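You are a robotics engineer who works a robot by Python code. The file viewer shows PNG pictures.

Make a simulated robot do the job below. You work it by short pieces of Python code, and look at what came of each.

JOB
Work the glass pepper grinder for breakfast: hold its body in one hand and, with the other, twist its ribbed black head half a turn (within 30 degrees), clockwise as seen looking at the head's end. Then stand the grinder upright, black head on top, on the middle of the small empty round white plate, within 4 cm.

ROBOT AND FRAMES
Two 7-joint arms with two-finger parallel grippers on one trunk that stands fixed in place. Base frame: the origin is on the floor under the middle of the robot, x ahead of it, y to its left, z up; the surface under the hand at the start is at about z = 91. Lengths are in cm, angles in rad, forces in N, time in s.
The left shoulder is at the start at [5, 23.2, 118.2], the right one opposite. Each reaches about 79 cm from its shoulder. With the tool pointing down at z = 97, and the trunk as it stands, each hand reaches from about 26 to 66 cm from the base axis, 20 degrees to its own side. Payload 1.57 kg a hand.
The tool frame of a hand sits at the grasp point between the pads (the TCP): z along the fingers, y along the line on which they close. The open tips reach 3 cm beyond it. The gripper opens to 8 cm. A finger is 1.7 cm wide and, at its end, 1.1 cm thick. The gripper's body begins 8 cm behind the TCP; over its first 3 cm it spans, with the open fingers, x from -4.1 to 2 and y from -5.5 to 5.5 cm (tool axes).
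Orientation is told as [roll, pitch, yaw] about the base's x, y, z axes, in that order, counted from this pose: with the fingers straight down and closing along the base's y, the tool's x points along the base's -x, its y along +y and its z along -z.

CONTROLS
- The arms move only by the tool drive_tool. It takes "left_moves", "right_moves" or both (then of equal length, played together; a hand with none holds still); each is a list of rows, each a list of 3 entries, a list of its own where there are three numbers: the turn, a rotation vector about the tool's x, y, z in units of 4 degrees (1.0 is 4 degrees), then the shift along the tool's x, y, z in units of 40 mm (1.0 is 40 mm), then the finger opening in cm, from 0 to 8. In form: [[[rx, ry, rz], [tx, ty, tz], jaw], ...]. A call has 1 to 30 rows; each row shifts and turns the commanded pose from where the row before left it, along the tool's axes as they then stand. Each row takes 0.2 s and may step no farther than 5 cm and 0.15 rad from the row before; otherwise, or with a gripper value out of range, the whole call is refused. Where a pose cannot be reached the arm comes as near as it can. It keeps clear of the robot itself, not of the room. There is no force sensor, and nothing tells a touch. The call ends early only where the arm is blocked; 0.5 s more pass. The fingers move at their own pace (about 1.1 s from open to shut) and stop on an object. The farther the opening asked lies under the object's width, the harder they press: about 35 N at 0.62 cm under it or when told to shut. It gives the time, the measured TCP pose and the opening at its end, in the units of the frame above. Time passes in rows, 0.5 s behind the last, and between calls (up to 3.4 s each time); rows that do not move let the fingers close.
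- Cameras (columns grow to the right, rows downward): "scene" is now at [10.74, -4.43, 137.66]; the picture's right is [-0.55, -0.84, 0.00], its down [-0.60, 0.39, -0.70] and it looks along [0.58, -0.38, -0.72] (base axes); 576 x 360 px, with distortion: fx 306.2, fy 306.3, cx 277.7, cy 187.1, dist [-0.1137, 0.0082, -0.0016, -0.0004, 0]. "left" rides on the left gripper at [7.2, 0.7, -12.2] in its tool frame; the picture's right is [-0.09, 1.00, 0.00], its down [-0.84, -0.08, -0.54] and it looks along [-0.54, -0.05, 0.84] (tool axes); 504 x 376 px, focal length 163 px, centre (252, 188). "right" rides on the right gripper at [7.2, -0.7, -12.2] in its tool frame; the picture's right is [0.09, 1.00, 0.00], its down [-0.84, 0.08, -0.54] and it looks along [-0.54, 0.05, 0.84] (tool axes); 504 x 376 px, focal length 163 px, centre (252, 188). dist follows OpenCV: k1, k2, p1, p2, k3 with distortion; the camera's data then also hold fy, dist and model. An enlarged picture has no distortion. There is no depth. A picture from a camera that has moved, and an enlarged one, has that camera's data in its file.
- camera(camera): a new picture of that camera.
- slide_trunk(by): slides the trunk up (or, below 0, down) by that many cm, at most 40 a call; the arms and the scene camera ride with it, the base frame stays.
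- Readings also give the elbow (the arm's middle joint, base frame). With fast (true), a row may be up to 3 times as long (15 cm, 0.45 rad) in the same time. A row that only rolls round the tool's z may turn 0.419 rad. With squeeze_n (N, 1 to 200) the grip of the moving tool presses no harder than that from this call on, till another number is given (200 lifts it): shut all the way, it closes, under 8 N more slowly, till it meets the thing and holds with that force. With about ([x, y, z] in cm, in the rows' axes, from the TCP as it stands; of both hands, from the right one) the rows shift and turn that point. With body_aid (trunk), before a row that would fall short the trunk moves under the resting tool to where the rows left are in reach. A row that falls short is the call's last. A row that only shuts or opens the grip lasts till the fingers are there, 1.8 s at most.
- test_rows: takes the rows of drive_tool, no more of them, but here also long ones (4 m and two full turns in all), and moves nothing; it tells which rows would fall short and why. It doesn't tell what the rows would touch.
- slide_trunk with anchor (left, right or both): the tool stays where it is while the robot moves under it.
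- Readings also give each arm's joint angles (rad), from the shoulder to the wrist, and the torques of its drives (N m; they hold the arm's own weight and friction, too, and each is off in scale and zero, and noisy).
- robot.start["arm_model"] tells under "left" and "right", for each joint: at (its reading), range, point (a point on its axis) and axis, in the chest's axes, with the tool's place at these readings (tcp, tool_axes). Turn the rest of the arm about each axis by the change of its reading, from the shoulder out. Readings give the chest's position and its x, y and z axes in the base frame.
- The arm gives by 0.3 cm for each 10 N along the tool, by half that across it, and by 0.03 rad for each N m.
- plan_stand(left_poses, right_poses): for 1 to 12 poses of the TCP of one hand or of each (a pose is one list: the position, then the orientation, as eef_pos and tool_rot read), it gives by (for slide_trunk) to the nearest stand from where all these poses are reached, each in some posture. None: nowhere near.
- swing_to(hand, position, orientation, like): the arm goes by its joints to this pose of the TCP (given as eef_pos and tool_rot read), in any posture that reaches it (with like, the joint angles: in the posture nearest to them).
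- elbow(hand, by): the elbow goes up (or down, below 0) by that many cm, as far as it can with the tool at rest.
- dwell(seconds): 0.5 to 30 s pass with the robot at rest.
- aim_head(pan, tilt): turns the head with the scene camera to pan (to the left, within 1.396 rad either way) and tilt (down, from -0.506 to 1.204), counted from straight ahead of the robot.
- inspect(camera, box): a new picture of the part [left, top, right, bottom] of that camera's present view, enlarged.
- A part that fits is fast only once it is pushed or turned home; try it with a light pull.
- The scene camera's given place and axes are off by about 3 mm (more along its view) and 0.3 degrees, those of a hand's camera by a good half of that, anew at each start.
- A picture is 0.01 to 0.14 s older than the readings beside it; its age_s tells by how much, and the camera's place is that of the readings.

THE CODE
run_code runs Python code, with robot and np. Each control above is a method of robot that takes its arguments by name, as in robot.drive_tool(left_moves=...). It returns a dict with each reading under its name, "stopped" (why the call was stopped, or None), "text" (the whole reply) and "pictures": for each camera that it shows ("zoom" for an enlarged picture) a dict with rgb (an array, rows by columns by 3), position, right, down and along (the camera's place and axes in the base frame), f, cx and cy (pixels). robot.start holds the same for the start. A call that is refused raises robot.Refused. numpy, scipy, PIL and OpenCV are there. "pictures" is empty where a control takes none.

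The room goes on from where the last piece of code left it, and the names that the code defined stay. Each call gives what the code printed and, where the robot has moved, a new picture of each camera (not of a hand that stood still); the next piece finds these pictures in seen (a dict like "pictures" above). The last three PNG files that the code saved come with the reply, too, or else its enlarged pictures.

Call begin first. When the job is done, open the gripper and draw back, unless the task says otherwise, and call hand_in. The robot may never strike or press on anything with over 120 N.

Request:
begin()

```text
The code runs in /workdir/runs/start0.
time: 0.0
left_eef_pos: [34.52, -4.53, 124.6]
left_tool_rot: [0.0, 0.0, 0.0]
left_width: 7.99
left_joint angles: [2.089, -0.017, -1.241, 1.274, -1.124, 1.99, -1.667]
left_joint torques: [11.12, 2.48, 4.9, -2.04, -0.08, 0.02, 0.18]
left_elbow: [30.28, 20.78, 133.64]
right_eef_pos: [22.55, -34.3, 132.62]
right_tool_rot: [0.002, 0.002, 0.0]
right_width: 8.01
right_joint angles: [0.363, 2.428, 0.309, 1.705, -0.553, 2.011, -2.786]
right_joint torques: [1.67, 5.04, 2.18, -2.55, 0.04, 0.02, -0.04]
right_elbow: [-1.41, -41.91, 139.99]
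trunk travel left (down, up): [-35.0, 9.3]
chest position: [-0.09, 0.02, 118.15]
chest axes: [[1.0, 0.0, 0.0], [0.0, 1.0, 0.0], [0.0, 0.0, 1.0]]
head pan, tilt: [-0.581, 0.799]
at 0 s; pictures: scene, right, left
```

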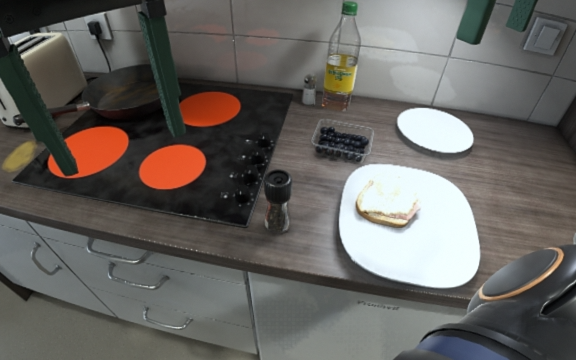

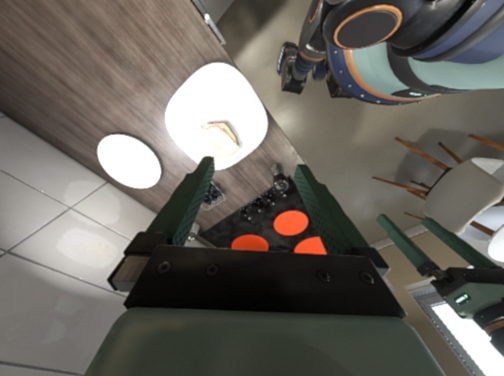

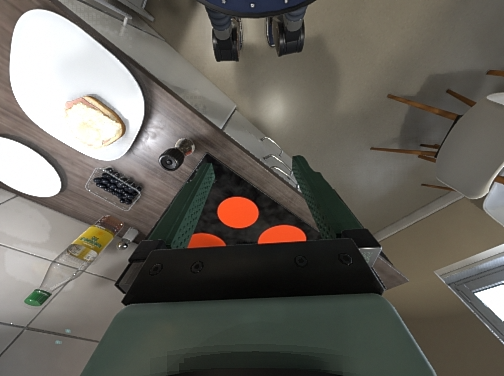

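```python
print({k:v for k,v in robot.start.items() if k not in ('pictures','text')})
for k,p in robot.start['pictures'].items():
    print(k,{a:(b if a!='rgb' else b.shape) for a,b in p.items()})
r=robot.inspect(camera='scene',box=[230,150,330,250])
print(r['text'])
zs1=r['pictures']['zoom']
print({a:(b if a!='rgb' else b.shape) for a,b in zs1.items()})
r=robot.inspect(camera='left',box=[140,120,220,190]); zl1=r['pictures']['zoom']
r=robot.inspect(camera='scene',box=[290,60,500,200]); zs2=r['pictures']['zoom']
```

```text
{'stopped': None, 'time': 0.0, 'left_eef_pos': [34.52, -4.53, 124.6], 'left_tool_rot': [0.0, 0.0, 0.0], 'left_width': 7.99, 'left_joint angles': [2.089, -0.017, -1.241, 1.274, -1.124, 1.99, -1.667], 'left_joint torques': [11.12, 2.48, 4.9, -2.04, -0.08, 0.02, 0.18], 'left_elbow': [30.28, 20.78, 133.64], 'right_eef_pos': [22.55, -34.3, 132.62], 'right_tool_rot': [0.002, 0.002, 0.0], 'right_width': 8.01, 'right_joint angles': [0.363, 2.428, 0.309, 1.705, -0.553, 2.011, -2.786], 'right_joint torques': [1.67, 5.04, 2.18, -2.55, 0.04, 0.02, -0.04], 'right_elbow': [-1.41, -41.91, 139.99], 'trunk travel left (down, up)': [-35.0, 9.3], 'chest position': [-0.09, 0.02, 118.15], 'chest axes': [[1.0, 0.0, 0.0], [0.0, 1.0, 0.0], [0.0, 0.0, 1.0]], 'head pan, tilt': [-0.581, 0.799], 'arm_model': {'left': {'at': [2.08986, -0.01693, -1.24006, 1.27357, -1.12486, 1.9902, -1.66609], 'range': [[-1.15192, 2.96706], [-0.40143, 2.56563], [-2.56563, 2.56563], [0.03491, 2.51327], [-2.86234, 2.86234], [-2.00713, 2.00713], [-3.00197, 3.00197]], 'point': [[5.0, 16.77, 0.0], [5.0, 23.21, 0.0], [12.67, 23.06, 4.38], [30.22, 20.82, 15.15], [32.77, 13.05, 19.66], [34.46, -4.57, 27.55], [34.46, -4.57, 22.05]], 'axis': [[0.0, -1.0, 0.0], [-0.496, 0.0, 0.8683], [-0.8682, 0.017, -0.496],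 [0.4644, -0.3246, -0.824], [-0.0869, 0.9092, -0.4072], [0.9955, 0.0951, 0.0001], [0.0, -0.0001, 1.0]], 'slides': [False, False, False, False, False, False, False], 'tcp': [34.46, -4.57, 6.55], 'tool_axes': [[-1.0, 0.0, 0.0], [0.0, 1.0, 0.0001], [0.0, 0.0001, -1.0]]}, 'right': {'at': [0.36355, 2.42705, 0.30962, 1.70536, -0.55344, 2.00992, -2.78537], 'range': [[-1.15192, 2.96706], [-0.40143, 2.56563], [-2.56563, 2.56563], [0.03491, 2.51327], [-2.86234, 2.86234], [-2.00713, 2.00713], [-3.00197, 3.00197]], 'point': [[5.0, -16.77, 0.0], [5.0, -23.21, 0.0], [2.63, -29.0, 6.24], [-1.27, -42.05, 21.84], [6.15, -40.4, 27.27], [22.58, -34.28, 35.52], [22.58, -34.28, 30.02]], 'axis': [[0.0, -1.0, 0.0], [-0.9347, 0.0, -0.3555], [-0.2686, -0.6553, 0.706], [-0.5067, 0.7195, 0.475], [0.8479, 0.316, 0.4258], [-0.349, 0.9371, -0.0006], [0.0008, -0.0004, -1.0]], 'slides': [False, False, False, False, False, False, False], 'tcp': [22.6, -34.28, 14.52], 'tool_axes': [[-1.0, -0.0003, -0.0008], [-0.0003, 1.0, -0.0004], [0.0008, -0.0004, -1.0]]}}}
scene {'position': array([ 10.74,  -4.43, 137.66]), 'right': array([-0.5488, -0.8359,  0.    ]), 'down': array([-0.5993,  0.3934, -0.6972]), 'along': array([ 0.5828, -0.3826, -0.7169]), 'f': 306.2, 'cx': 277.7, 'cy': 187.1, 'fy': 306.3, 'dist': array([-0.1137,  0.0082, -0.0016, -0.0004,  0.    ]), 'model': 'radial', 'age_s': 0.038, 'rgb': (360, 576, 3)}
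right {'position': array([ 15.56, -35.06, 144.76]), 'right': array([-9.220e-02,  9.957e-01, -3.000e-04]), 'down': array([0.8358, 0.0776, 0.5436]), 'along': array([ 0.5413,  0.0499, -0.8393]), 'f': 162.8, 'cx': 252.0, 'cy': 188.0, 'age_s': 0.05, 'rgb': (376, 504, 3)}
left {'position': array([ 27.19,  -3.95, 136.82]), 'right': array([ 9.190e-02,  9.958e-01, -4.000e-04]), 'down': array([ 0.8366, -0.0769,  0.5424]), 'along': array([ 0.5401, -0.0502, -0.8401]), 'f': 162.8, 'cx': 252.0, 'cy': 188.0, 'age_s': 0.039, 'rgb': (376, 504, 3)}
3.56 times; it has an f, cx and cy of its own
{'position': array([ 10.74,  -4.43, 137.66]), 'right': array([-0.5488, -0.8359,  0.    ]), 'down': array([-0.5993,  0.3934, -0.6972]), 'along': array([ 0.5828, -0.3826, -0.7169]), 'f': 1089.4, 'cx': 279.5, 'cy': 132.3, 'age_s': 0.038, 'rgb': (358, 576, 3)}
at 0 s; pictures: 002_zoom.png, 003_zoom.png, 004_zoom.png
```

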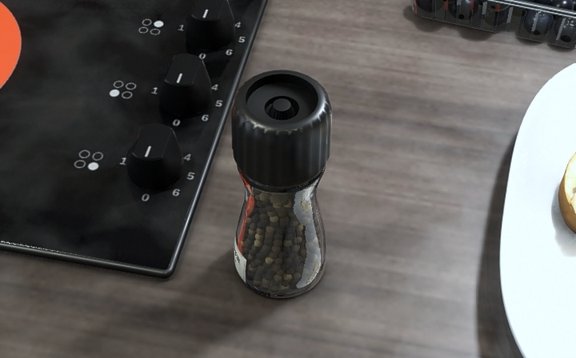

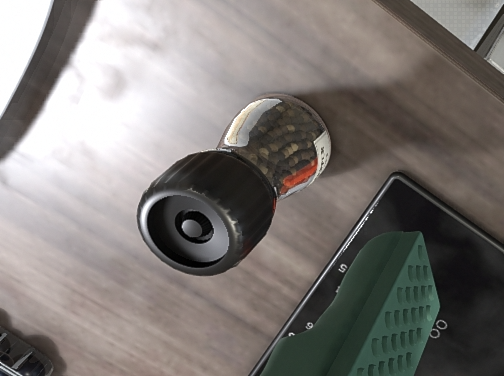

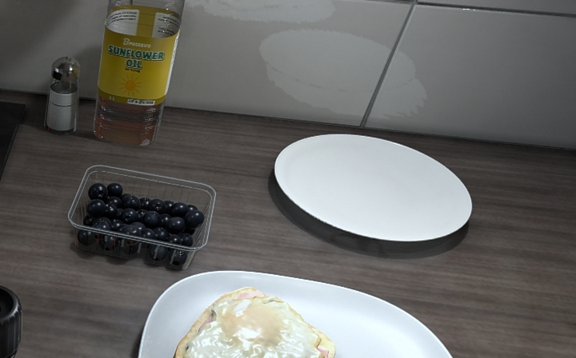

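```python
import cv2
from PIL import Image, ImageDraw
from scipy.spatial.transform import Rotation as Rot
np.set_printoptions(precision=3,suppress=True,linewidth=160)
def ray(p,u,v):
    f=p['f']; fy=p.get('fy',f)
    if 'dist' in p and p['dist'] is not None:
        K=np.array([[f,0,p['cx']],[0,fy,p['cy']],[0,0,1.]])
        x,y=cv2.undistortPoints(np.array([[[u,v]]],float),K,np.array(p['dist']))[0,0]
    else:
        x,y=(u-p['cx'])/f,(v-p['cy'])/fy
    d=x*np.array(p['right'])+y*np.array(p['down'])+np.array(p['along'])
    return np.array(p['position'],float),d/np.linalg.norm(d)
def onz(p,u,v,z):
    o,d=ray(p,u,v); return o+d*(z-o[2])/d[2]
def tri(*obs):
    A=np.zeros((3,3));b=np.zeros(3);R=[]
    for p,u,v in obs:
        o,d=ray(p,u,v);M=np.eye(3)-np.outer(d,d);A+=M;b+=M@o;R.append((o,M))
    X=np.linalg.solve(A,b)
    return X,[round(float(np.linalg.norm(M@(X-o))),2) for o,M in R]
def proj(p,X):
    X=np.atleast_2d(X)-np.array(p['position'])
    c=np.stack([X@np.array(p['right']),X@np.array(p['down']),X@np.array(p['along'])],1)
    x=c[:,0]/c[:,2];y=c[:,1]/c[:,2]
    if 'dist' in p and p['dist'] is not None:
        k1,k2,p1,p2,k3=p['dist'];r2=x*x+y*y;s=1+k1*r2+k2*r2*r2+k3*r2**3
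        x,y=x*s+2*p1*x*y+p2*(r2+2*x*x),y*s+p1*(r2+2*y*y)+2*p2*x*y
    return np.stack([p['f']*x+p['cx'],p.get('fy',p['f'])*y+p['cy']],1)
S0=robot.start['pictures']
print('head top',tri((zs1,281,98),(zl1,185,231)))
print('hob corner',tri((zs1,170,273),(zl1,398,175)))
for z in (90.5,91,91.5):
    print(z,'base',onz(zs1,280,265,z),onz(zl1,287,138,z))
zr1=robot.inspect(camera='right',box=[85,120,175,200])['pictures']['zoom']
zr2=robot.inspect(camera='right',box=[250,150,310,210])['pictures']['zoom']
zs3=robot.inspect(camera='scene',box=[250,165,310,240])['pictures']['zoom']
```

```text
head top (array([ 40.335, -23.968, 103.454]), [0.03, 0.03])
hob corner (array([ 43.085, -18.683,  91.08 ]), [0.05, 0.05])
90.5 base [ 40.709 -24.137  90.5  ] [ 40.682 -24.286  90.5  ]
91 base [ 40.392 -23.928  91.   ] [ 40.537 -24.067  91.   ]
91.5 base [ 40.074 -23.719  91.5  ] [ 40.391 -23.847  91.5  ]
at 0 s; pictures: 005_zoom.png, 006_zoom.png, 007_zoom.png
```

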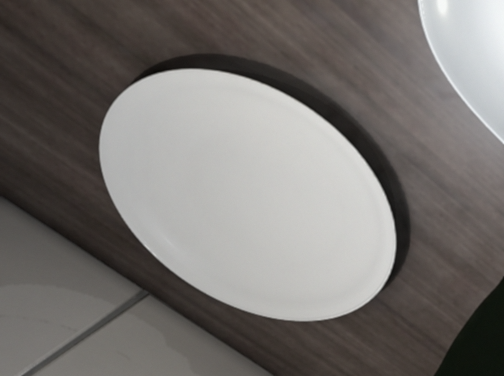

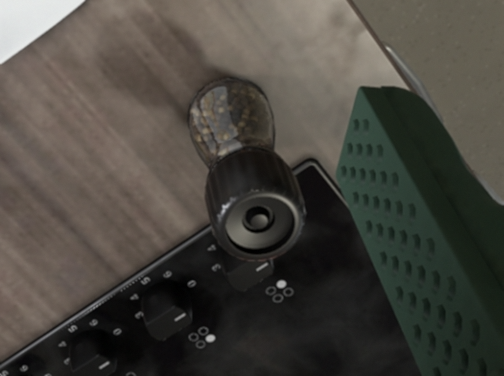

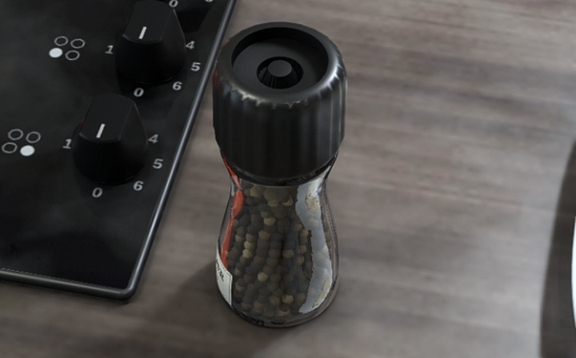

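```python
def circ(c,r,n=90,ax=(0,0,1)):
    ax=np.array(ax,float);ax/=np.linalg.norm(ax)
    a=np.cross(ax,[1,0,0] if abs(ax[0])<0.9 else [0,1,0]);a/=np.linalg.norm(a);b=np.cross(ax,a)
    t=np.linspace(0,2*np.pi,n)[:,None]
    return np.array(c)+r*(np.cos(t)*a+np.sin(t)*b)
def overlay(p,curves,name,s=2):
    im=Image.fromarray(p['rgb']).resize((p['rgb'].shape[1]*s,p['rgb'].shape[0]*s),Image.BICUBIC);d=ImageDraw.Draw(im)
    for C in curves:
        q=(proj(p,C)+0.5)*s
        if len(q)==1: d.ellipse([q[0,0]-3,q[0,1]-3,q[0,0]+3,q[0,1]+3],outline=(0,255,0))
        else: d.line([tuple(a) for a in q],fill=(0,255,0),width=1)
    if name: im.save(name)
    return im
# plate rim
from scipy.optimize import least_squares
def blob(p,seed,thr):
    g=p['rgb'].min(2); m=(g>thr).astype(np.uint8)
    n,l=cv2.connectedComponents(m); mm=(l==l[seed[1],seed[0]]).astype(np.uint8)
    c=max(cv2.findContours(mm,cv2.RETR_EXTERNAL,cv2.CHAIN_APPROX_NONE)[0],key=len)[:,0,:]
    return c
c1=blob(zs2,(370,190),150); c2=blob(zr1,(250,190),150)
def res(x):
    out=[]
    for p,c in((zs2,c1),(zr1,c2)):
        P=np.array([onz(p,u,v,x[2]) for u,v in c[::8]])
        out+=list(np.linalg.norm(P[:,:2]-x[:2],axis=1)-x[3])
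    return out
sol=least_squares(res,[40,-60,92,8],loss='soft_l1',f_scale=0.1);print(sol.x,np.std(sol.fun))
G=np.array([40.36,-23.97])
cs=[circ([*G,103.45],1.9),circ([*G,102.6],2.45),circ([*G,99.2],2.35),circ([*G,90.9],2.3)]
overlay(zs3,cs,'a.png');overlay(zl1,cs,'b.png');overlay(zr2,cs,'c.png')
for nm,(u,v) in dict(edge1=(100,240),edge2=(250,270),edge3=(440,300),wall1=(300,93),wall2=(540,125),oil=(337,108),salt=(309,103),berr=(342,150),plateL=(340,215),plateN=(440,285),plateF=(385,165),plateR=(480,250)).items():
    print(nm,onz(S0['scene'],u,v,91))
```

```text
[ 43.26  -75.404  92.306  10.087] 0.17389471346104463
edge1 [55.403  6.43  91.   ]
edge2 [ 34.85 -14.64  91.  ]
edge3 [ 12.716 -37.328  91.   ]
wall1 [ 78.637 -57.215  91.   ]
wall2 [  26.84  -109.952   91.   ]
oil [ 65.844 -61.048  91.   ]
salt [ 72.393 -55.899  91.   ]
berr [ 50.595 -49.264  91.   ]
plateL [ 35.566 -35.363  91.   ]
plateN [ 14.437 -39.534  91.   ]
plateF [ 40.959 -54.085  91.   ]
plateR [ 14.234 -51.861  91.   ]
at 0 s; pictures: a.png, b.png, c.png
```

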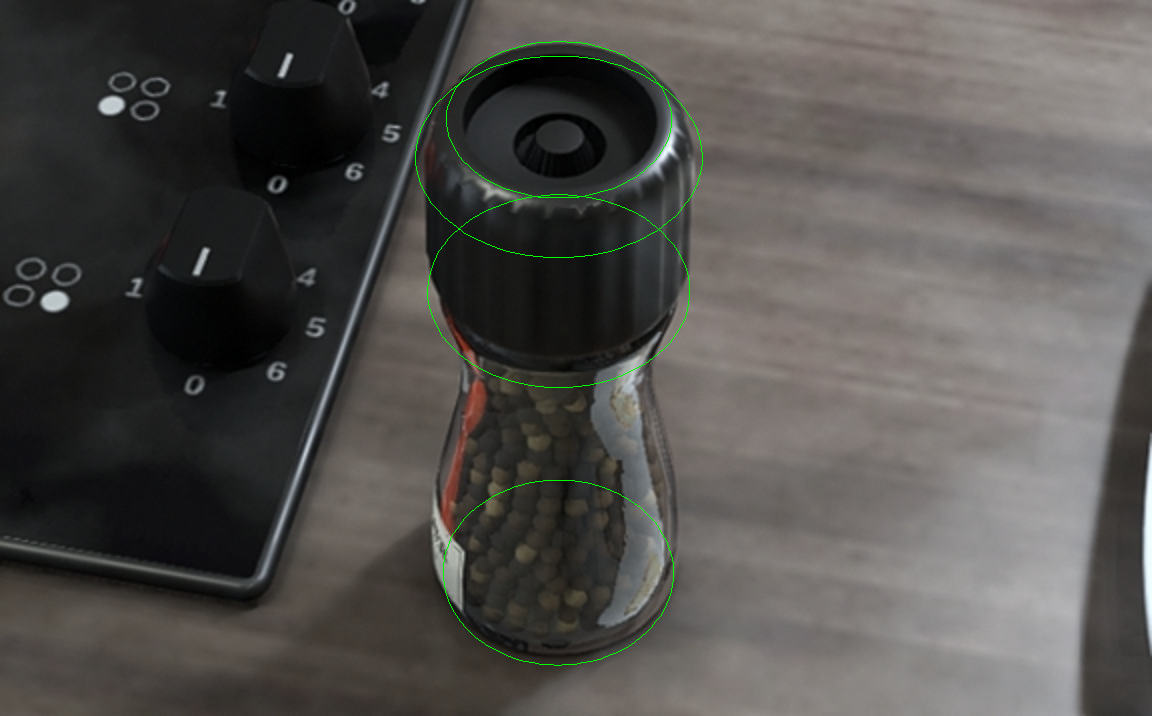

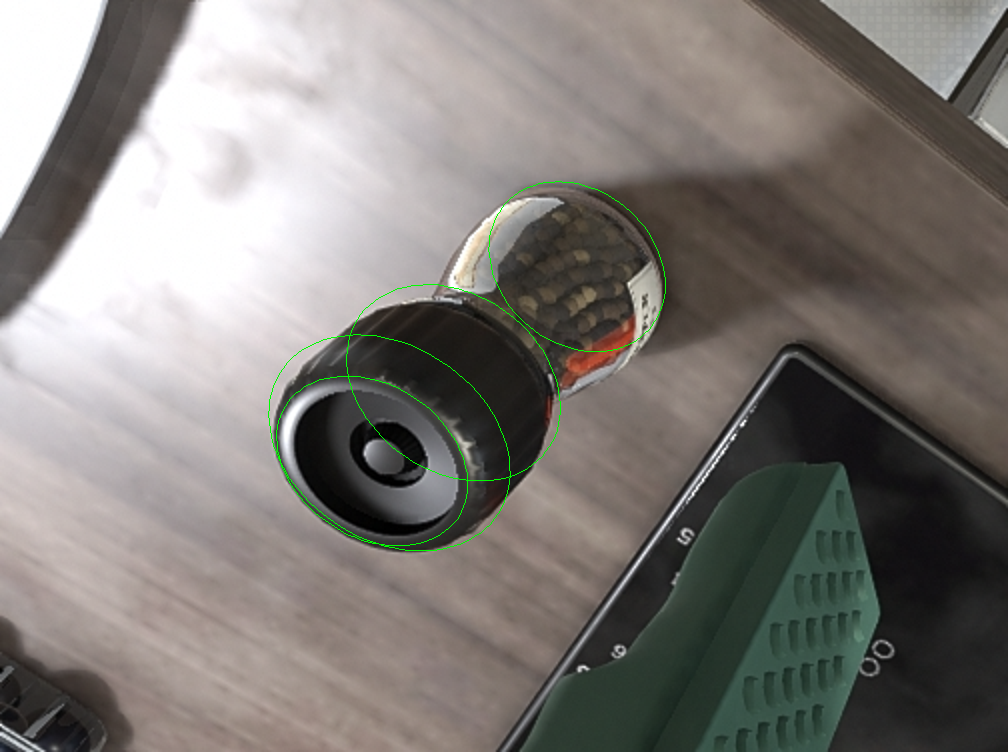

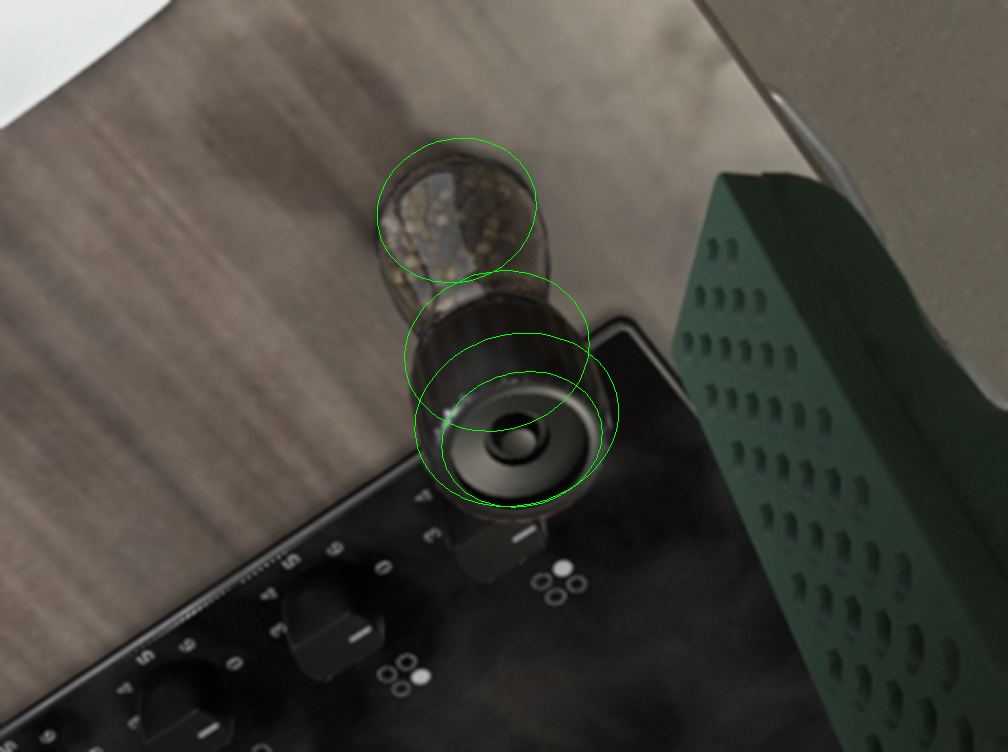

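```python
R0=np.diag([-1.,1,-1])
def rpy2R(r): return Rot.from_euler('xyz',r).as_matrix()@R0
def R2rpy(R): return Rot.from_matrix(R@R0.T).as_euler('xyz')
AM=robot.start['arm_model']
def fk(h,q,chest=np.array([-0.09,0.02,118.15])):
    m=AM[h];R=np.eye(3);t=np.zeros(3);pts=[]
    for i in range(7):
        a=np.array(m['axis'][i],float);a/=np.linalg.norm(a);p=np.array(m['point'][i])
        pts.append(R@p+t+chest)
        Ri=Rot.from_rotvec(a*(q[i]-m['at'][i])).as_matrix()
        t=R@(p-Ri@p)+t;R=R@Ri
    return R@np.array(m['tcp'])+t+chest, R@np.array(m['tool_axes']).T, np.array(pts)
def ik(h,P,R,q0,chest=np.array([-0.09,0.02,118.15]),w=0.02):
    rg=np.array(AM[h]['range'])
    def f(q):
        p,r,_=fk(h,q,chest)
        return np.r_[p-P,20*Rot.from_matrix(r@R.T).as_rotvec(),w*(q-q0)]
    s=least_squares(f,np.clip(q0,rg[:,0]+.02,rg[:,1]-.02),bounds=(rg[:,0]+.01,rg[:,1]-.01))
    return s.x,np.linalg.norm(s.fun[:6])
def side(az,pitch):
    az,pitch=np.radians([az,pitch])
    z=np.array([np.cos(az)*np.cos(pitch),np.sin(az)*np.cos(pitch),-np.sin(pitch)])
    x=np.array([np.cos(az)*np.sin(pitch),np.sin(az)*np.sin(pitch),np.cos(pitch)])
    return np.stack([x,np.cross(z,x),z],1)
rng=np.random.default_rng(0)
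def sols(h,P,R,n=10,chest=np.array([-0.09,0.02,118.15])):
    rg=np.array(AM[h]['range']);out=[]
    for i in range(n):
        q,e=ik(h,np.array(P,float),R,rg[:,0]+(0.15+0.7*rng.random(7))*(rg[:,1]-rg[:,0]),chest)
        if e<0.1: out.append((min((q-rg[:,0]).min(),(rg[:,1]-q).min()),q,fk(h,q,chest)[2][3]))
    out.sort(key=lambda a:-a[0]);return out
for nm,P,R in [('g-20',[40.4,-24,97],side(-20,20)),('g0',[40.4,-24,97],side(0,20)),('g20',[40.4,-24,97],side(20,20)),('g40',[40.4,-24,97],side(40,20)),('place',[43.3,-75.4,97.5],side(-45,20))]:
    print(nm)
    for m,q,e in sols('right',P,R,8)[:4]: print('  ',round(m,2),q,e)
```

```text
g-20
   0.04 [ 0.431  0.865 -1.102  2.475  2.667  1.756  1.424] [ 14.266 -44.457  99.945]
   0.04 [ 0.712  0.925 -1.395  2.475 -0.377 -1.835 -1.54 ] [ 17.779 -45.525 103.77 ]
   0.04 [-0.266  0.115 -0.334  2.475 -0.706 -1.179 -2.525] [ -0.973 -25.905  89.353]
   0.04 [-0.085  0.483 -0.549  2.475 -0.665 -1.445 -2.192] [  4.337 -35.933  91.532]
g0
g20
   0.06 [ 1.436  1.513 -2.137  2.457 -0.534 -0.673 -1.34 ] [  8.124 -52.492 116.633]
   0.06 [ 0.317  1.512 -0.995  2.458 -0.482 -0.642 -1.431] [  7.    -52.491 115.267]
   0.06 [-0.407  1.369 -0.209  2.458 -0.313 -0.577 -1.701] [  4.206 -51.959 111.587]
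   0.06 [-0.139 -0.309  0.518  2.458 -2.395  1.374 -0.822] [  2.685 -15.174  89.83 ]
g40
   0.24 [ 0.959  1.604 -1.56   2.268 -1.489 -0.126 -0.457] [  5.766 -52.689 117.575]
   0.24 [ 0.442  1.609 -1.053  2.268 -1.492 -0.145 -0.446] [  6.068 -52.684 118.011]
   0.24 [-0.215  0.282  0.426  2.269 -1.885  1.225 -0.735] [  0.699 -32.17   90.349]
   0.24 [-0.492  0.977  0.214  2.269 -1.694  0.491 -0.525] [ -0.995 -47.831 103.012]
place
   0.95 [ 0.897  1.615 -1.411  1.374 -0.051 -0.487 -1.166] [  5.623 -52.698 117.987]
   0.77 [-0.265  1.092  0.409  1.374  0.266 -0.55  -2.237] [  3.314 -49.691 105.251]
   0.68 [ 1.232  0.279  1.726  1.374 -0.042 -0.912  1.696] [ 30.996 -33.189 108.623]
   0.67 [ 1.022  0.267  1.528  1.374  0.045 -0.912  1.96 ] [ 28.736 -32.894 103.68 ]
at 0 s; pictures: none, as the robot has not moved
```

```python
r=robot.aim_head(pan=-0.7,tilt=0.1); print(r['text']); 
p=robot.camera(camera='scene')['pictures']['scene'];Image.fromarray(p['rgb']).save('a.png')
r=robot.aim_head(pan=0.0,tilt=0.4);p=robot.camera(camera='scene')['pictures']['scene'];Image.fromarray(p['rgb']).save('b.png')
r=robot.aim_head(pan=-0.581,tilt=0.799)
ch=np.array([-0.09,0.02,127.15])
for nm,P,R in [('g-20',[40.4,-24,97],side(-20,18)),('g0',[40.4,-24,97],side(0,18)),('g20',[40.4,-24,97],side(20,18)),('g30',[40.4,-24,97],side(30,18)),('place',[43.3,-75.4,97.5],side(-45,18))]:
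    print(nm)
    for m,q,e in sols('right',P,R,8,ch)[:4]: print('  ',round(m,2),q,e)
```

```text
time: 1.5
left_eef_pos: [34.52, -4.53, 124.6]
left_tool_rot: [0.0, 0.0, 0.0]
left_width: 7.99
left_joint angles: [2.089, -0.017, -1.241, 1.274, -1.124, 1.99, -1.667]
left_joint torques: [11.2, 2.14, 4.94, -1.96, -0.03, 0.1, 0.09]
left_elbow: [30.28, 20.78, 133.64]
right_eef_pos: [22.55, -34.3, 132.62]
right_tool_rot: [0.002, 0.002, 0.0]
right_width: 8.01
right_joint angles: [0.363, 2.428, 0.309, 1.705, -0.553, 2.011, -2.786]
right_joint torques: [1.65, 5.09, 2.07, -2.54, 0.04, 0.02, -0.04]
right_elbow: [-1.41, -41.91, 139.99]
trunk travel left (down, up): [-35.0, 9.3]
chest position: [-0.09, 0.02, 118.15]
chest axes: [[1.0, 0.0, 0.0], [0.0, 1.0, 0.0], [0.0, 0.0, 1.0]]
head pan, tilt: [-0.7, 0.099]
g-20
   0.3 [ 0.263  0.824 -1.177  2.211  2.423  1.563  1.624] [ 11.195 -43.558 106.733]
   0.3 [ 0.22   0.811 -1.128  2.211  2.408  1.54   1.6  ] [ 10.447 -43.303 106.269]
   0.3 [ 0.281  0.83  -1.197  2.211 -0.712 -1.572 -1.507] [ 11.5   -43.659 106.931]
   0.3 [-0.446  0.015 -0.242  2.211  2.225  0.753  0.857] [ -6.043 -23.159  99.741]
g0
   0.25 [ 0.832  1.114 -1.854  2.262 -0.702 -1.308 -1.196] [ 15.416 -48.768 116.824]
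   0.25 [ 0.849  1.111 -1.873  2.262 -0.701 -1.313 -1.19 ] [ 15.6   -48.74  116.944]
   0.25 [ 0.642  1.128 -1.64   2.262  2.421  1.252  1.877] [ 13.434 -48.946 115.522]
   0.25 [ 0.429  1.123 -1.401  2.262  2.406  1.189  1.802] [ 11.252 -48.888 114.088]
g20
   0.32 [ 0.417  1.322 -1.351  2.196 -0.963 -0.69  -1.127] [  9.002 -51.255 118.973]
   0.32 [-0.469  0.9   -0.225  2.196 -0.38  -0.302 -2.07 ] [ -1.792 -45.988 109.641]
   0.32 [-0.378  1.06  -0.393  2.196 -0.709 -0.393 -1.634] [  1.062 -48.508 112.472]
   0.32 [ 0.277  1.311 -1.196  2.196  2.188  0.659  1.98 ] [  8.167 -51.176 118.353]
g30
   0.39 [ 0.771  1.382 -1.697  2.124 -1.252 -0.532 -0.812] [  9.945 -51.74  121.603]
   0.39 [-0.498  0.774 -0.027  2.124 -1.993  0.256 -0.526] [ -3.421 -43.745 107.673]
   0.39 [-0.493  0.851 -0.077  2.124 -2.117  0.185 -0.357] [ -2.573 -45.237 109.007]
   0.39 [-0.351  0.022  0.392  2.124  1.17  -1.002  2.087] [ -3.486 -24.584  98.887]
place
   1.12 [ 0.324  1.389 -0.96   1.154 -0.475 -0.515 -0.784] [  8.199 -51.86  120.951]
   1.12 [ 0.494  1.405 -1.18   1.154 -0.476 -0.531 -0.723] [  8.741 -51.933 121.639]
   1.12 [ 0.6    1.411 -1.313  1.154 -0.476 -0.539 -0.69 ] [  9.049 -51.958 122.003]
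   1.06 [-0.091  1.237 -0.269  1.154 -0.426 -0.432 -1.157] [  5.909 -50.843 116.876]
at 4 s; pictures: scene, a.png, b.png
```

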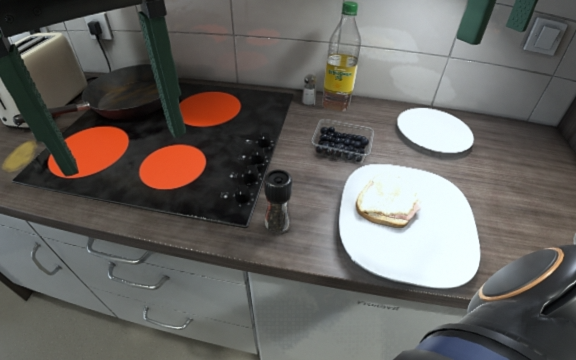

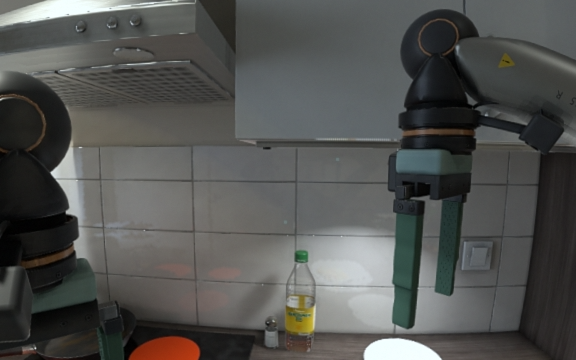

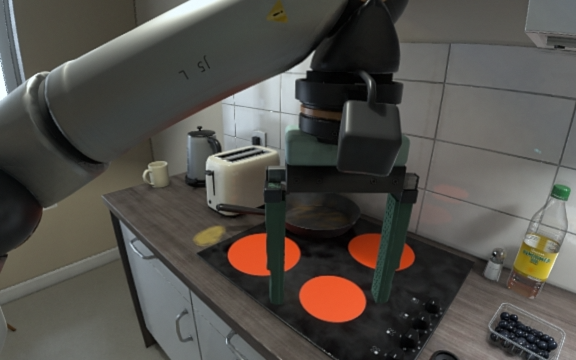

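```python
ST={}
def upd(r):
    for k,v in r.items():
        if k not in('pictures','text'): ST[k]=v
    return r
def pose(h): return np.array(ST[h+'_eef_pos'],float),rpy2R(ST[h+'_tool_rot'])
def show(*hs):
    print('t',ST['time'],'stopped',ST['stopped'],'chest',ST['chest position'])
    for h in hs or('left','right'):
        P,R=pose(h);print(h,P,'z',R[:,2],'x',R[:,0],'w',ST[h+'_width'],'\n   q',ST[h+'_joint angles'],'tau',ST[h+'_joint torques'],'elb',ST[h+'_elbow'])
def mkrows(P0,R0_,wps,jaw,step=2.5,ang=0.1):
    rows=[];P,R=P0.copy(),R0_.copy()
    for P1,R1 in wps:
        P1=np.array(P1,float);rv=Rot.from_matrix(R.T@R1).as_rotvec()
        n=max(1,int(np.ceil(max(np.linalg.norm(P1-P)/step,np.linalg.norm(rv)/ang))))
        d=(P1-P)/n;dR=Rot.from_rotvec(rv/n).as_matrix()
        for i in range(n):
            rows.append([list(map(float,np.degrees(rv/n)/4)),list(map(float,R.T@d/4)),float(jaw)])
            P=P+d;R=R@dR
    return rows
def test(h,wps,jaw,**k):
    rows=mkrows(*pose(h),wps,jaw,**k)
    r=robot.test_rows(**{h+'_moves':rows});print(len(rows),r['text']);return r
def go(h,wps,jaw,step=2.5,ang=0.1,**kw):
    rows=mkrows(*pose(h),wps,jaw,step,ang)
    for i in range(0,len(rows),30):
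        r=upd(robot.drive_tool(**{h+'_moves':rows[i:i+30]},**kw))
        if r['stopped']: print('STOP',r['text']);break
    P,R=pose(h);print(h,'err',P-np.array(wps[-1][0]),np.degrees(Rot.from_matrix(R@wps[-1][1].T).as_rotvec()))
    return r
def Rz(a): return Rot.from_euler('z',a,degrees=True).as_matrix()
upd(robot.slide_trunk(by=9));show()
P,R=pose('right')
for s in(1,-1):
    q=np.array(ST['right_joint angles']);q[6]+=s*0.2
    print(s,R2rpy(fk('right',q)[1]))
print(R2rpy(side(20,90)),R2rpy(side(20,18)))
wps=[(P+[3,0,-8],Rz(-80)@R),([28,-33,122],side(20,90)),([34,-28,112],side(20,50)),([33,-27,106],side(20,25))]
test('right',wps,8,step=20,ang=0.6)
```

```text
t 6.0 stopped None chest [-0.04, -0.05, 127.28]
left [ 34.56  -4.6  133.56] z [ 0.  0. -1.] x [-1.  0.  0.] w 7.99 
   q [2.087, -0.016, -1.241, 1.276, -1.126, 1.99, -1.665] tau [11.64, 1.69, 5.6, -2.44, 0.02, 0.18, 0.09] elb [30.3, 20.7, 142.12]
right [ 22.6  -34.31 141.57] z [ 0.     0.002 -1.   ] x [-1.  0.  0.] w 8.01 
   q [0.367, 2.428, 0.305, 1.709, -0.553, 2.007, -2.786] tau [1.35, 5.42, 2.33, -2.72, 0.09, 0.13, -0.1] elb [-1.08, -42.09, 148.86]
1 [-0.    -0.001 -0.201]
-1 [-0.001 -0.001  0.199]
[ 0.     0.    -2.793] [ 0.     1.257 -2.793]
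9 right hand would fall short: row 8, 9 (row 8: joint 4 at its end (1 is at the shoulder); short by 4.2 cm and 0.244 rad; the last pose is in reach with the trunk moved by -30.0 cm; with body_aid the robot looks for a place from which the rows are in reach)
at 6 s; pictures: scene, right, left
```

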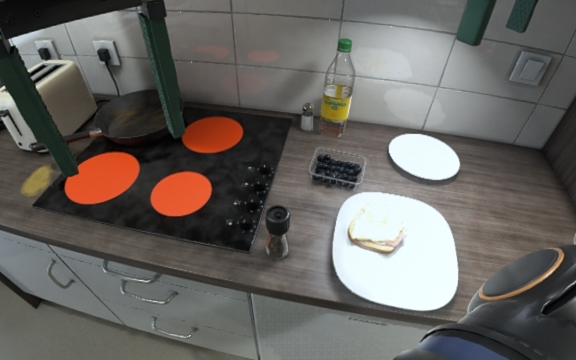

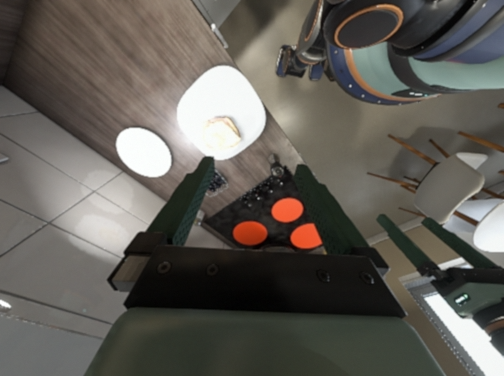

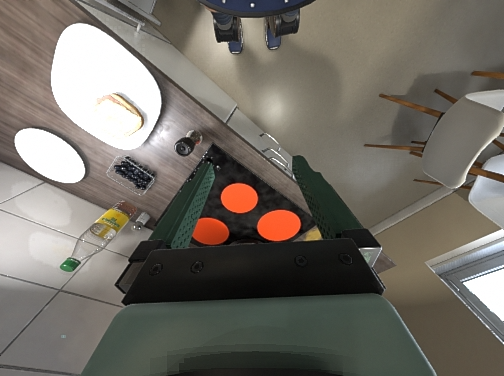

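```python
ch=np.array(ST['chest position']);q0=np.array(ST['right_joint angles'])
G3=np.array([40.4,-24,97.])
for az in(25,35):
    Rg=side(az,18);Pp=G3-9*Rg[:,2]+[0,0,5]
    for ql in([0.4,1.4,-1.3,2.2,-1.0,-0.7,-1.1],[0.4,1.4,-1.3,2.2,2.1,0.7,2.0],[0.,1.4,-0.8,2.2,-1.0,-0.5,-1.3]):
        q,e=ik('right',Pp,Rg,np.array(ql),ch);print(az,Pp,q,round(e,3))
Rg=side(25,18);Pp=np.array([33,-32,108.]);Rp=side(30,18)
q1,e=ik('right',Pp,Rp,np.array([0.4,1.4,-1.3,2.2,-1.0,-0.7,-1.1]),ch);print(q1,e)
for s in np.linspace(0,1,11):
    p,r,pts=fk('right',q0+s*(q1-q0),ch);print(round(s,1),p,'n',round(p@[.715,-.7,0],1),'z',r[:,2],'wr',pts[5],'elb',pts[3])
```

```text
25 [ 32.642 -27.617 104.781] [ 0.35   1.805 -1.404  2.48  -1.348 -0.682 -0.72 ] 0.0
25 [ 32.642 -27.617 104.781] [ 0.352  1.805 -1.406  2.48   1.794  0.681  2.421] 0.0
25 [ 32.642 -27.617 104.781] [-0.03   1.838 -1.073  2.48  -1.343 -0.782 -0.686] 0.0
35 [ 33.388 -28.91  104.781] [ 0.218  1.864 -1.215  2.338 -1.778 -0.595 -0.252] 0.0
35 [ 33.388 -28.91  104.781] [ 0.22   1.864 -1.217  2.338  1.363  0.595  2.89 ] 0.0
35 [ 33.388 -28.91  104.781] [-0.129  1.924 -0.943  2.339 -1.701 -0.722 -0.287] 0.0
[ 0.213  2.038 -1.225  2.387 -1.746 -0.687 -0.163] 9.157575466378584e-05
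0.0 [ 22.536 -34.342 141.727] n 40.2 z [ 0.001 -0.    -1.   ] wr [ 22.507 -34.34  162.727] elb [ -1.387 -42.085 149.111]
0.1 [ 28.217 -37.084 137.241] n 46.1 z [ 0.126  0.014 -0.992] wr [ 25.575 -37.394 158.072] elb [ -0.657 -43.17  148.334]
0.2 [ 32.878 -40.093 132.483] n 51.6 z [ 0.242  0.001 -0.97 ] wr [ 27.782 -40.12  152.856] elb [  0.022 -44.214 147.474]
0.3 [ 36.414 -42.799 127.588] n 56.0 z [ 0.35  -0.019 -0.937] wr [ 29.067 -42.399 147.257] elb [  0.643 -45.209 146.537]
0.4 [ 38.835 -44.698 122.719] n 59.1 z [ 0.448 -0.027 -0.893] wr [ 29.414 -44.136 141.479] elb [  1.203 -46.149 145.534]
0.5 [ 40.194 -45.416 118.07 ] n 60.5 z [ 0.54  -0.007 -0.841] wr [ 28.844 -45.269 135.738] elb [  1.698 -47.028 144.476]
0.6 [ 40.533 -44.759 113.879] n 60.3 z [ 0.624  0.048 -0.78 ] wr [ 27.42  -45.768 130.251] elb [  2.125 -47.841 143.373]
0.7 [ 39.889 -42.744 110.45 ] n 58.4 z [ 0.697  0.138 -0.703] wr [ 25.246 -45.637 125.222] elb [  2.484 -48.585 142.238]
0.8 [ 38.318 -39.614 108.129] n 55.1 z [ 0.755  0.253 -0.605] wr [ 22.457 -44.914 120.831] elb [  2.776 -49.259 141.083]
0.9 [ 35.948 -35.825 107.245] n 50.8 z [ 0.797  0.374 -0.475] wr [ 19.216 -43.666 117.223] elb [  3.004 -49.862 139.919]
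1.0 [ 33. -32. 108.] n 46.0 z [ 0.824  0.476 -0.309] wr [ 15.705 -41.983 114.499] elb [  3.171 -50.395 138.758]
at 6 s; pictures: none, as the robot has not moved
```

```python
P,R=pose('right')
wps=[([25,-40,128],Rz(-70)@R),([30,-44,118],side(5,70))]
r=test('right',wps,8,step=6,ang=0.3)
if 'short' not in r['text']:
    go('right',wps,8,step=2.5,ang=0.13);show('right')
```

```text
12 every row is in reach
right err [-0.07 -0.05  0.06] [-0.01   0.118  0.076]
t 11.4 stopped None chest [-0.13, -0.04, 127.01]
right [ 29.93 -44.05 118.06] z [ 0.339  0.03  -0.94 ] x [0.937 0.083 0.34 ] w 8.01 
   q [0.604, 2.354, -0.66, 2.199, -0.988, 0.953, -0.023] tau [1.67, 6.56, 3.49, -1.91, 0.02, -0.38, -0.1] elb [-5.01, -44.75, 144.4]
at 11 s; pictures: scene, right
```

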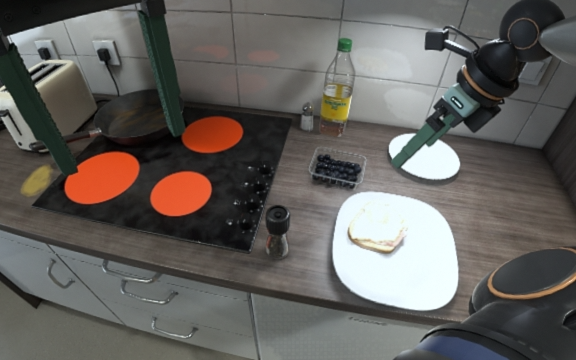

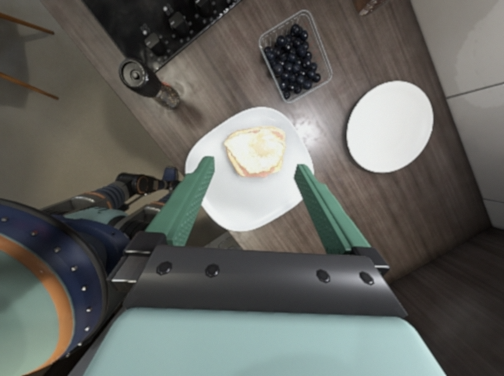

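```python
zr3=robot.inspect(camera='right',box=[335,70,445,185])['pictures']['zoom']
c3=blob(zr3,(250,190),165)
def res(x):
    out=[]
    for p,c in((zs2,c1),(zr1,c2),(zr3,c3)):
        P=np.array([onz(p,u,v,x[2]) for u,v in c[::8]])
        out+=list(np.linalg.norm(P[:,:2]-x[:2],axis=1)-x[3])
    return out
sol=least_squares(res,[43,-75,92,10],loss='soft_l1',f_scale=0.1);print(sol.x,np.std(sol.fun))
ch=np.array(ST['chest position']);q0=np.array(ST['right_joint angles'])
Rp=side(32,20);Pp=np.array([40.4,-24,97])-11*Rp[:,2]+[0,0,3]
q1,e=ik('right',Pp,Rp,np.array([0.4,1.6,-1.3,2.2,-1.4,-0.6,-0.5]),ch);print(Pp,q1,e)
for s in np.linspace(0,1,11):
    p,r,pts=fk('right',q0+s*(q1-q0),ch);print(round(s,1),p,'z',r[:,2],'wr',pts[5],'elb',pts[3])
```

```text
[ 42.762 -74.535  92.932   9.635] 2.285308241290666
[ 31.634 -29.478 103.762] [ 0.303  1.886 -1.363  2.381 -1.707 -0.607 -0.354] 2.6500398857010452e-05
0.0 [ 29.765 -44.107 117.963] z [ 0.339  0.031 -0.94 ] wr [ 22.666 -44.745 137.716] elb [ -5.137 -44.985 144.293]
0.1 [ 31.467 -44.093 115.374] z [ 0.403  0.051 -0.914] wr [ 23.013 -45.161 134.568] elb [ -4.082 -45.964 143.598]
0.2 [ 32.847 -43.678 112.897] z [ 0.465  0.08  -0.882] wr [ 23.093 -45.344 131.42 ] elb [ -3.062 -46.882 142.816]
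0.3 [ 33.892 -42.859 110.587] z [ 0.524  0.116 -0.844] wr [ 22.905 -45.301 128.316] elb [ -2.085 -47.737 141.951]
0.4 [ 34.591 -41.65  108.501] z [ 0.578  0.162 -0.799] wr [ 22.451 -45.045 125.296] elb [ -1.156 -48.527 141.009]
0.5 [ 34.937 -40.083 106.699] z [ 0.629  0.215 -0.747] wr [ 21.74  -44.589 122.4  ] elb [ -0.283 -49.251 139.995]
0.6 [ 34.928 -38.214 105.241] z [ 0.674  0.273 -0.687] wr [ 20.784 -43.949 119.665] elb [  0.53  -49.908 138.916]
0.7 [ 34.571 -36.119 104.18 ] z [ 0.713  0.335 -0.616] wr [ 19.6   -43.143 117.124] elb [  1.278 -50.497 137.778]
0.8 [ 33.882 -33.891 103.564] z [ 0.747  0.395 -0.535] wr [ 18.208 -42.191 114.809] elb [  1.956 -51.017 136.587]
0.9 [ 32.89  -31.637 103.421] z [ 0.774  0.451 -0.444] wr [ 16.633 -41.113 112.745] elb [  2.561 -51.469 135.351]
1.0 [ 31.634 -29.478 103.762] z [ 0.797  0.498 -0.342] wr [ 14.901 -39.932 110.954] elb [  3.089 -51.853 134.077]
at 11 s; pictures: 020_zoom.png
```

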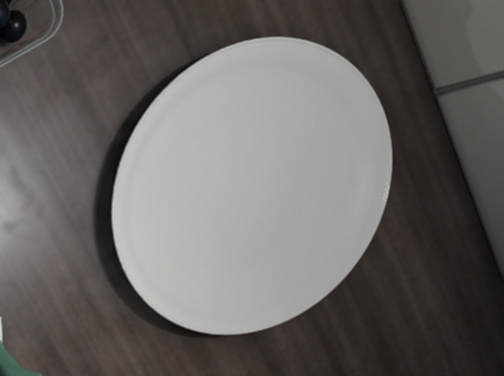

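```python
c3=blob(zr3,(250,190),118)
sol=least_squares(res,[43,-75,92,10],loss='soft_l1',f_scale=0.1);print(sol.x,np.std(sol.fun))
r=upd(robot.swing_to(hand='right',position=list(map(float,Pp)),orientation=list(map(float,R2rpy(Rp))),like=list(map(float,q1))));show('right')
```

```text
[ 43.12  -75.464  92.35   10.079] 0.14229575862210522
t 13.9 stopped None chest [-0.13, -0.01, 127.05]
right [ 31.6  -29.53 103.69] z [ 0.796  0.498 -0.343] x [0.292 0.18  0.939] w 8.01 
   q [0.328, 1.887, -1.389, 2.382, -1.712, -0.604, -0.354] tau [1.49, 7.08, 2.04, 1.15, -0.12, -0.93, -0.01] elb [3.31, -51.82, 133.76]
at 14 s; pictures: scene, right
```

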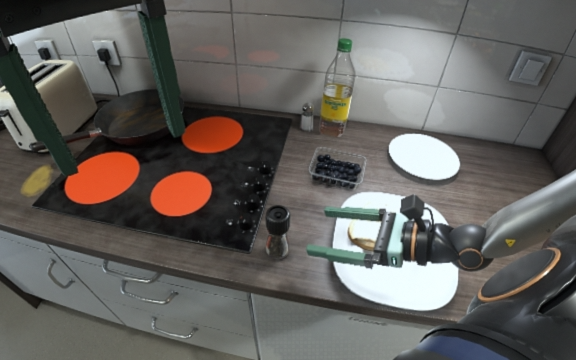

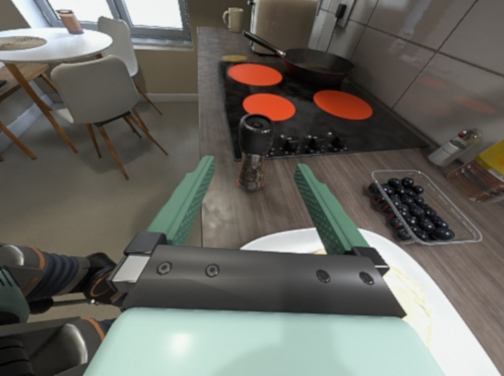

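```python
zr4=robot.inspect(camera='right',box=[205,108,305,198])['pictures']['zoom']
prof=[(91,2.15),(92,2.35),(93,2.42),(94,2.35),(95,2.15),(96,1.95),(97,1.75),(98,1.7),(99,1.95),(99.8,2.28),(102.6,2.28),(103.45,1.9)]
print(tri((zs1,281,98),(zl1,185,231)))
overlay(zr4,[circ([*G,z],r) for z,r in prof],'a.png',3)
overlay(zr4,[],'b.png',3)
zs4=robot.inspect(camera='scene',box=[295,180,465,290])['pictures']['zoom']
overlay(zs4,[],'c.png',2)
```

```text
(array([ 40.335, -23.968, 103.454]), [0.03, 0.03])
at 14 s; pictures: a.png, b.png, c.png
```

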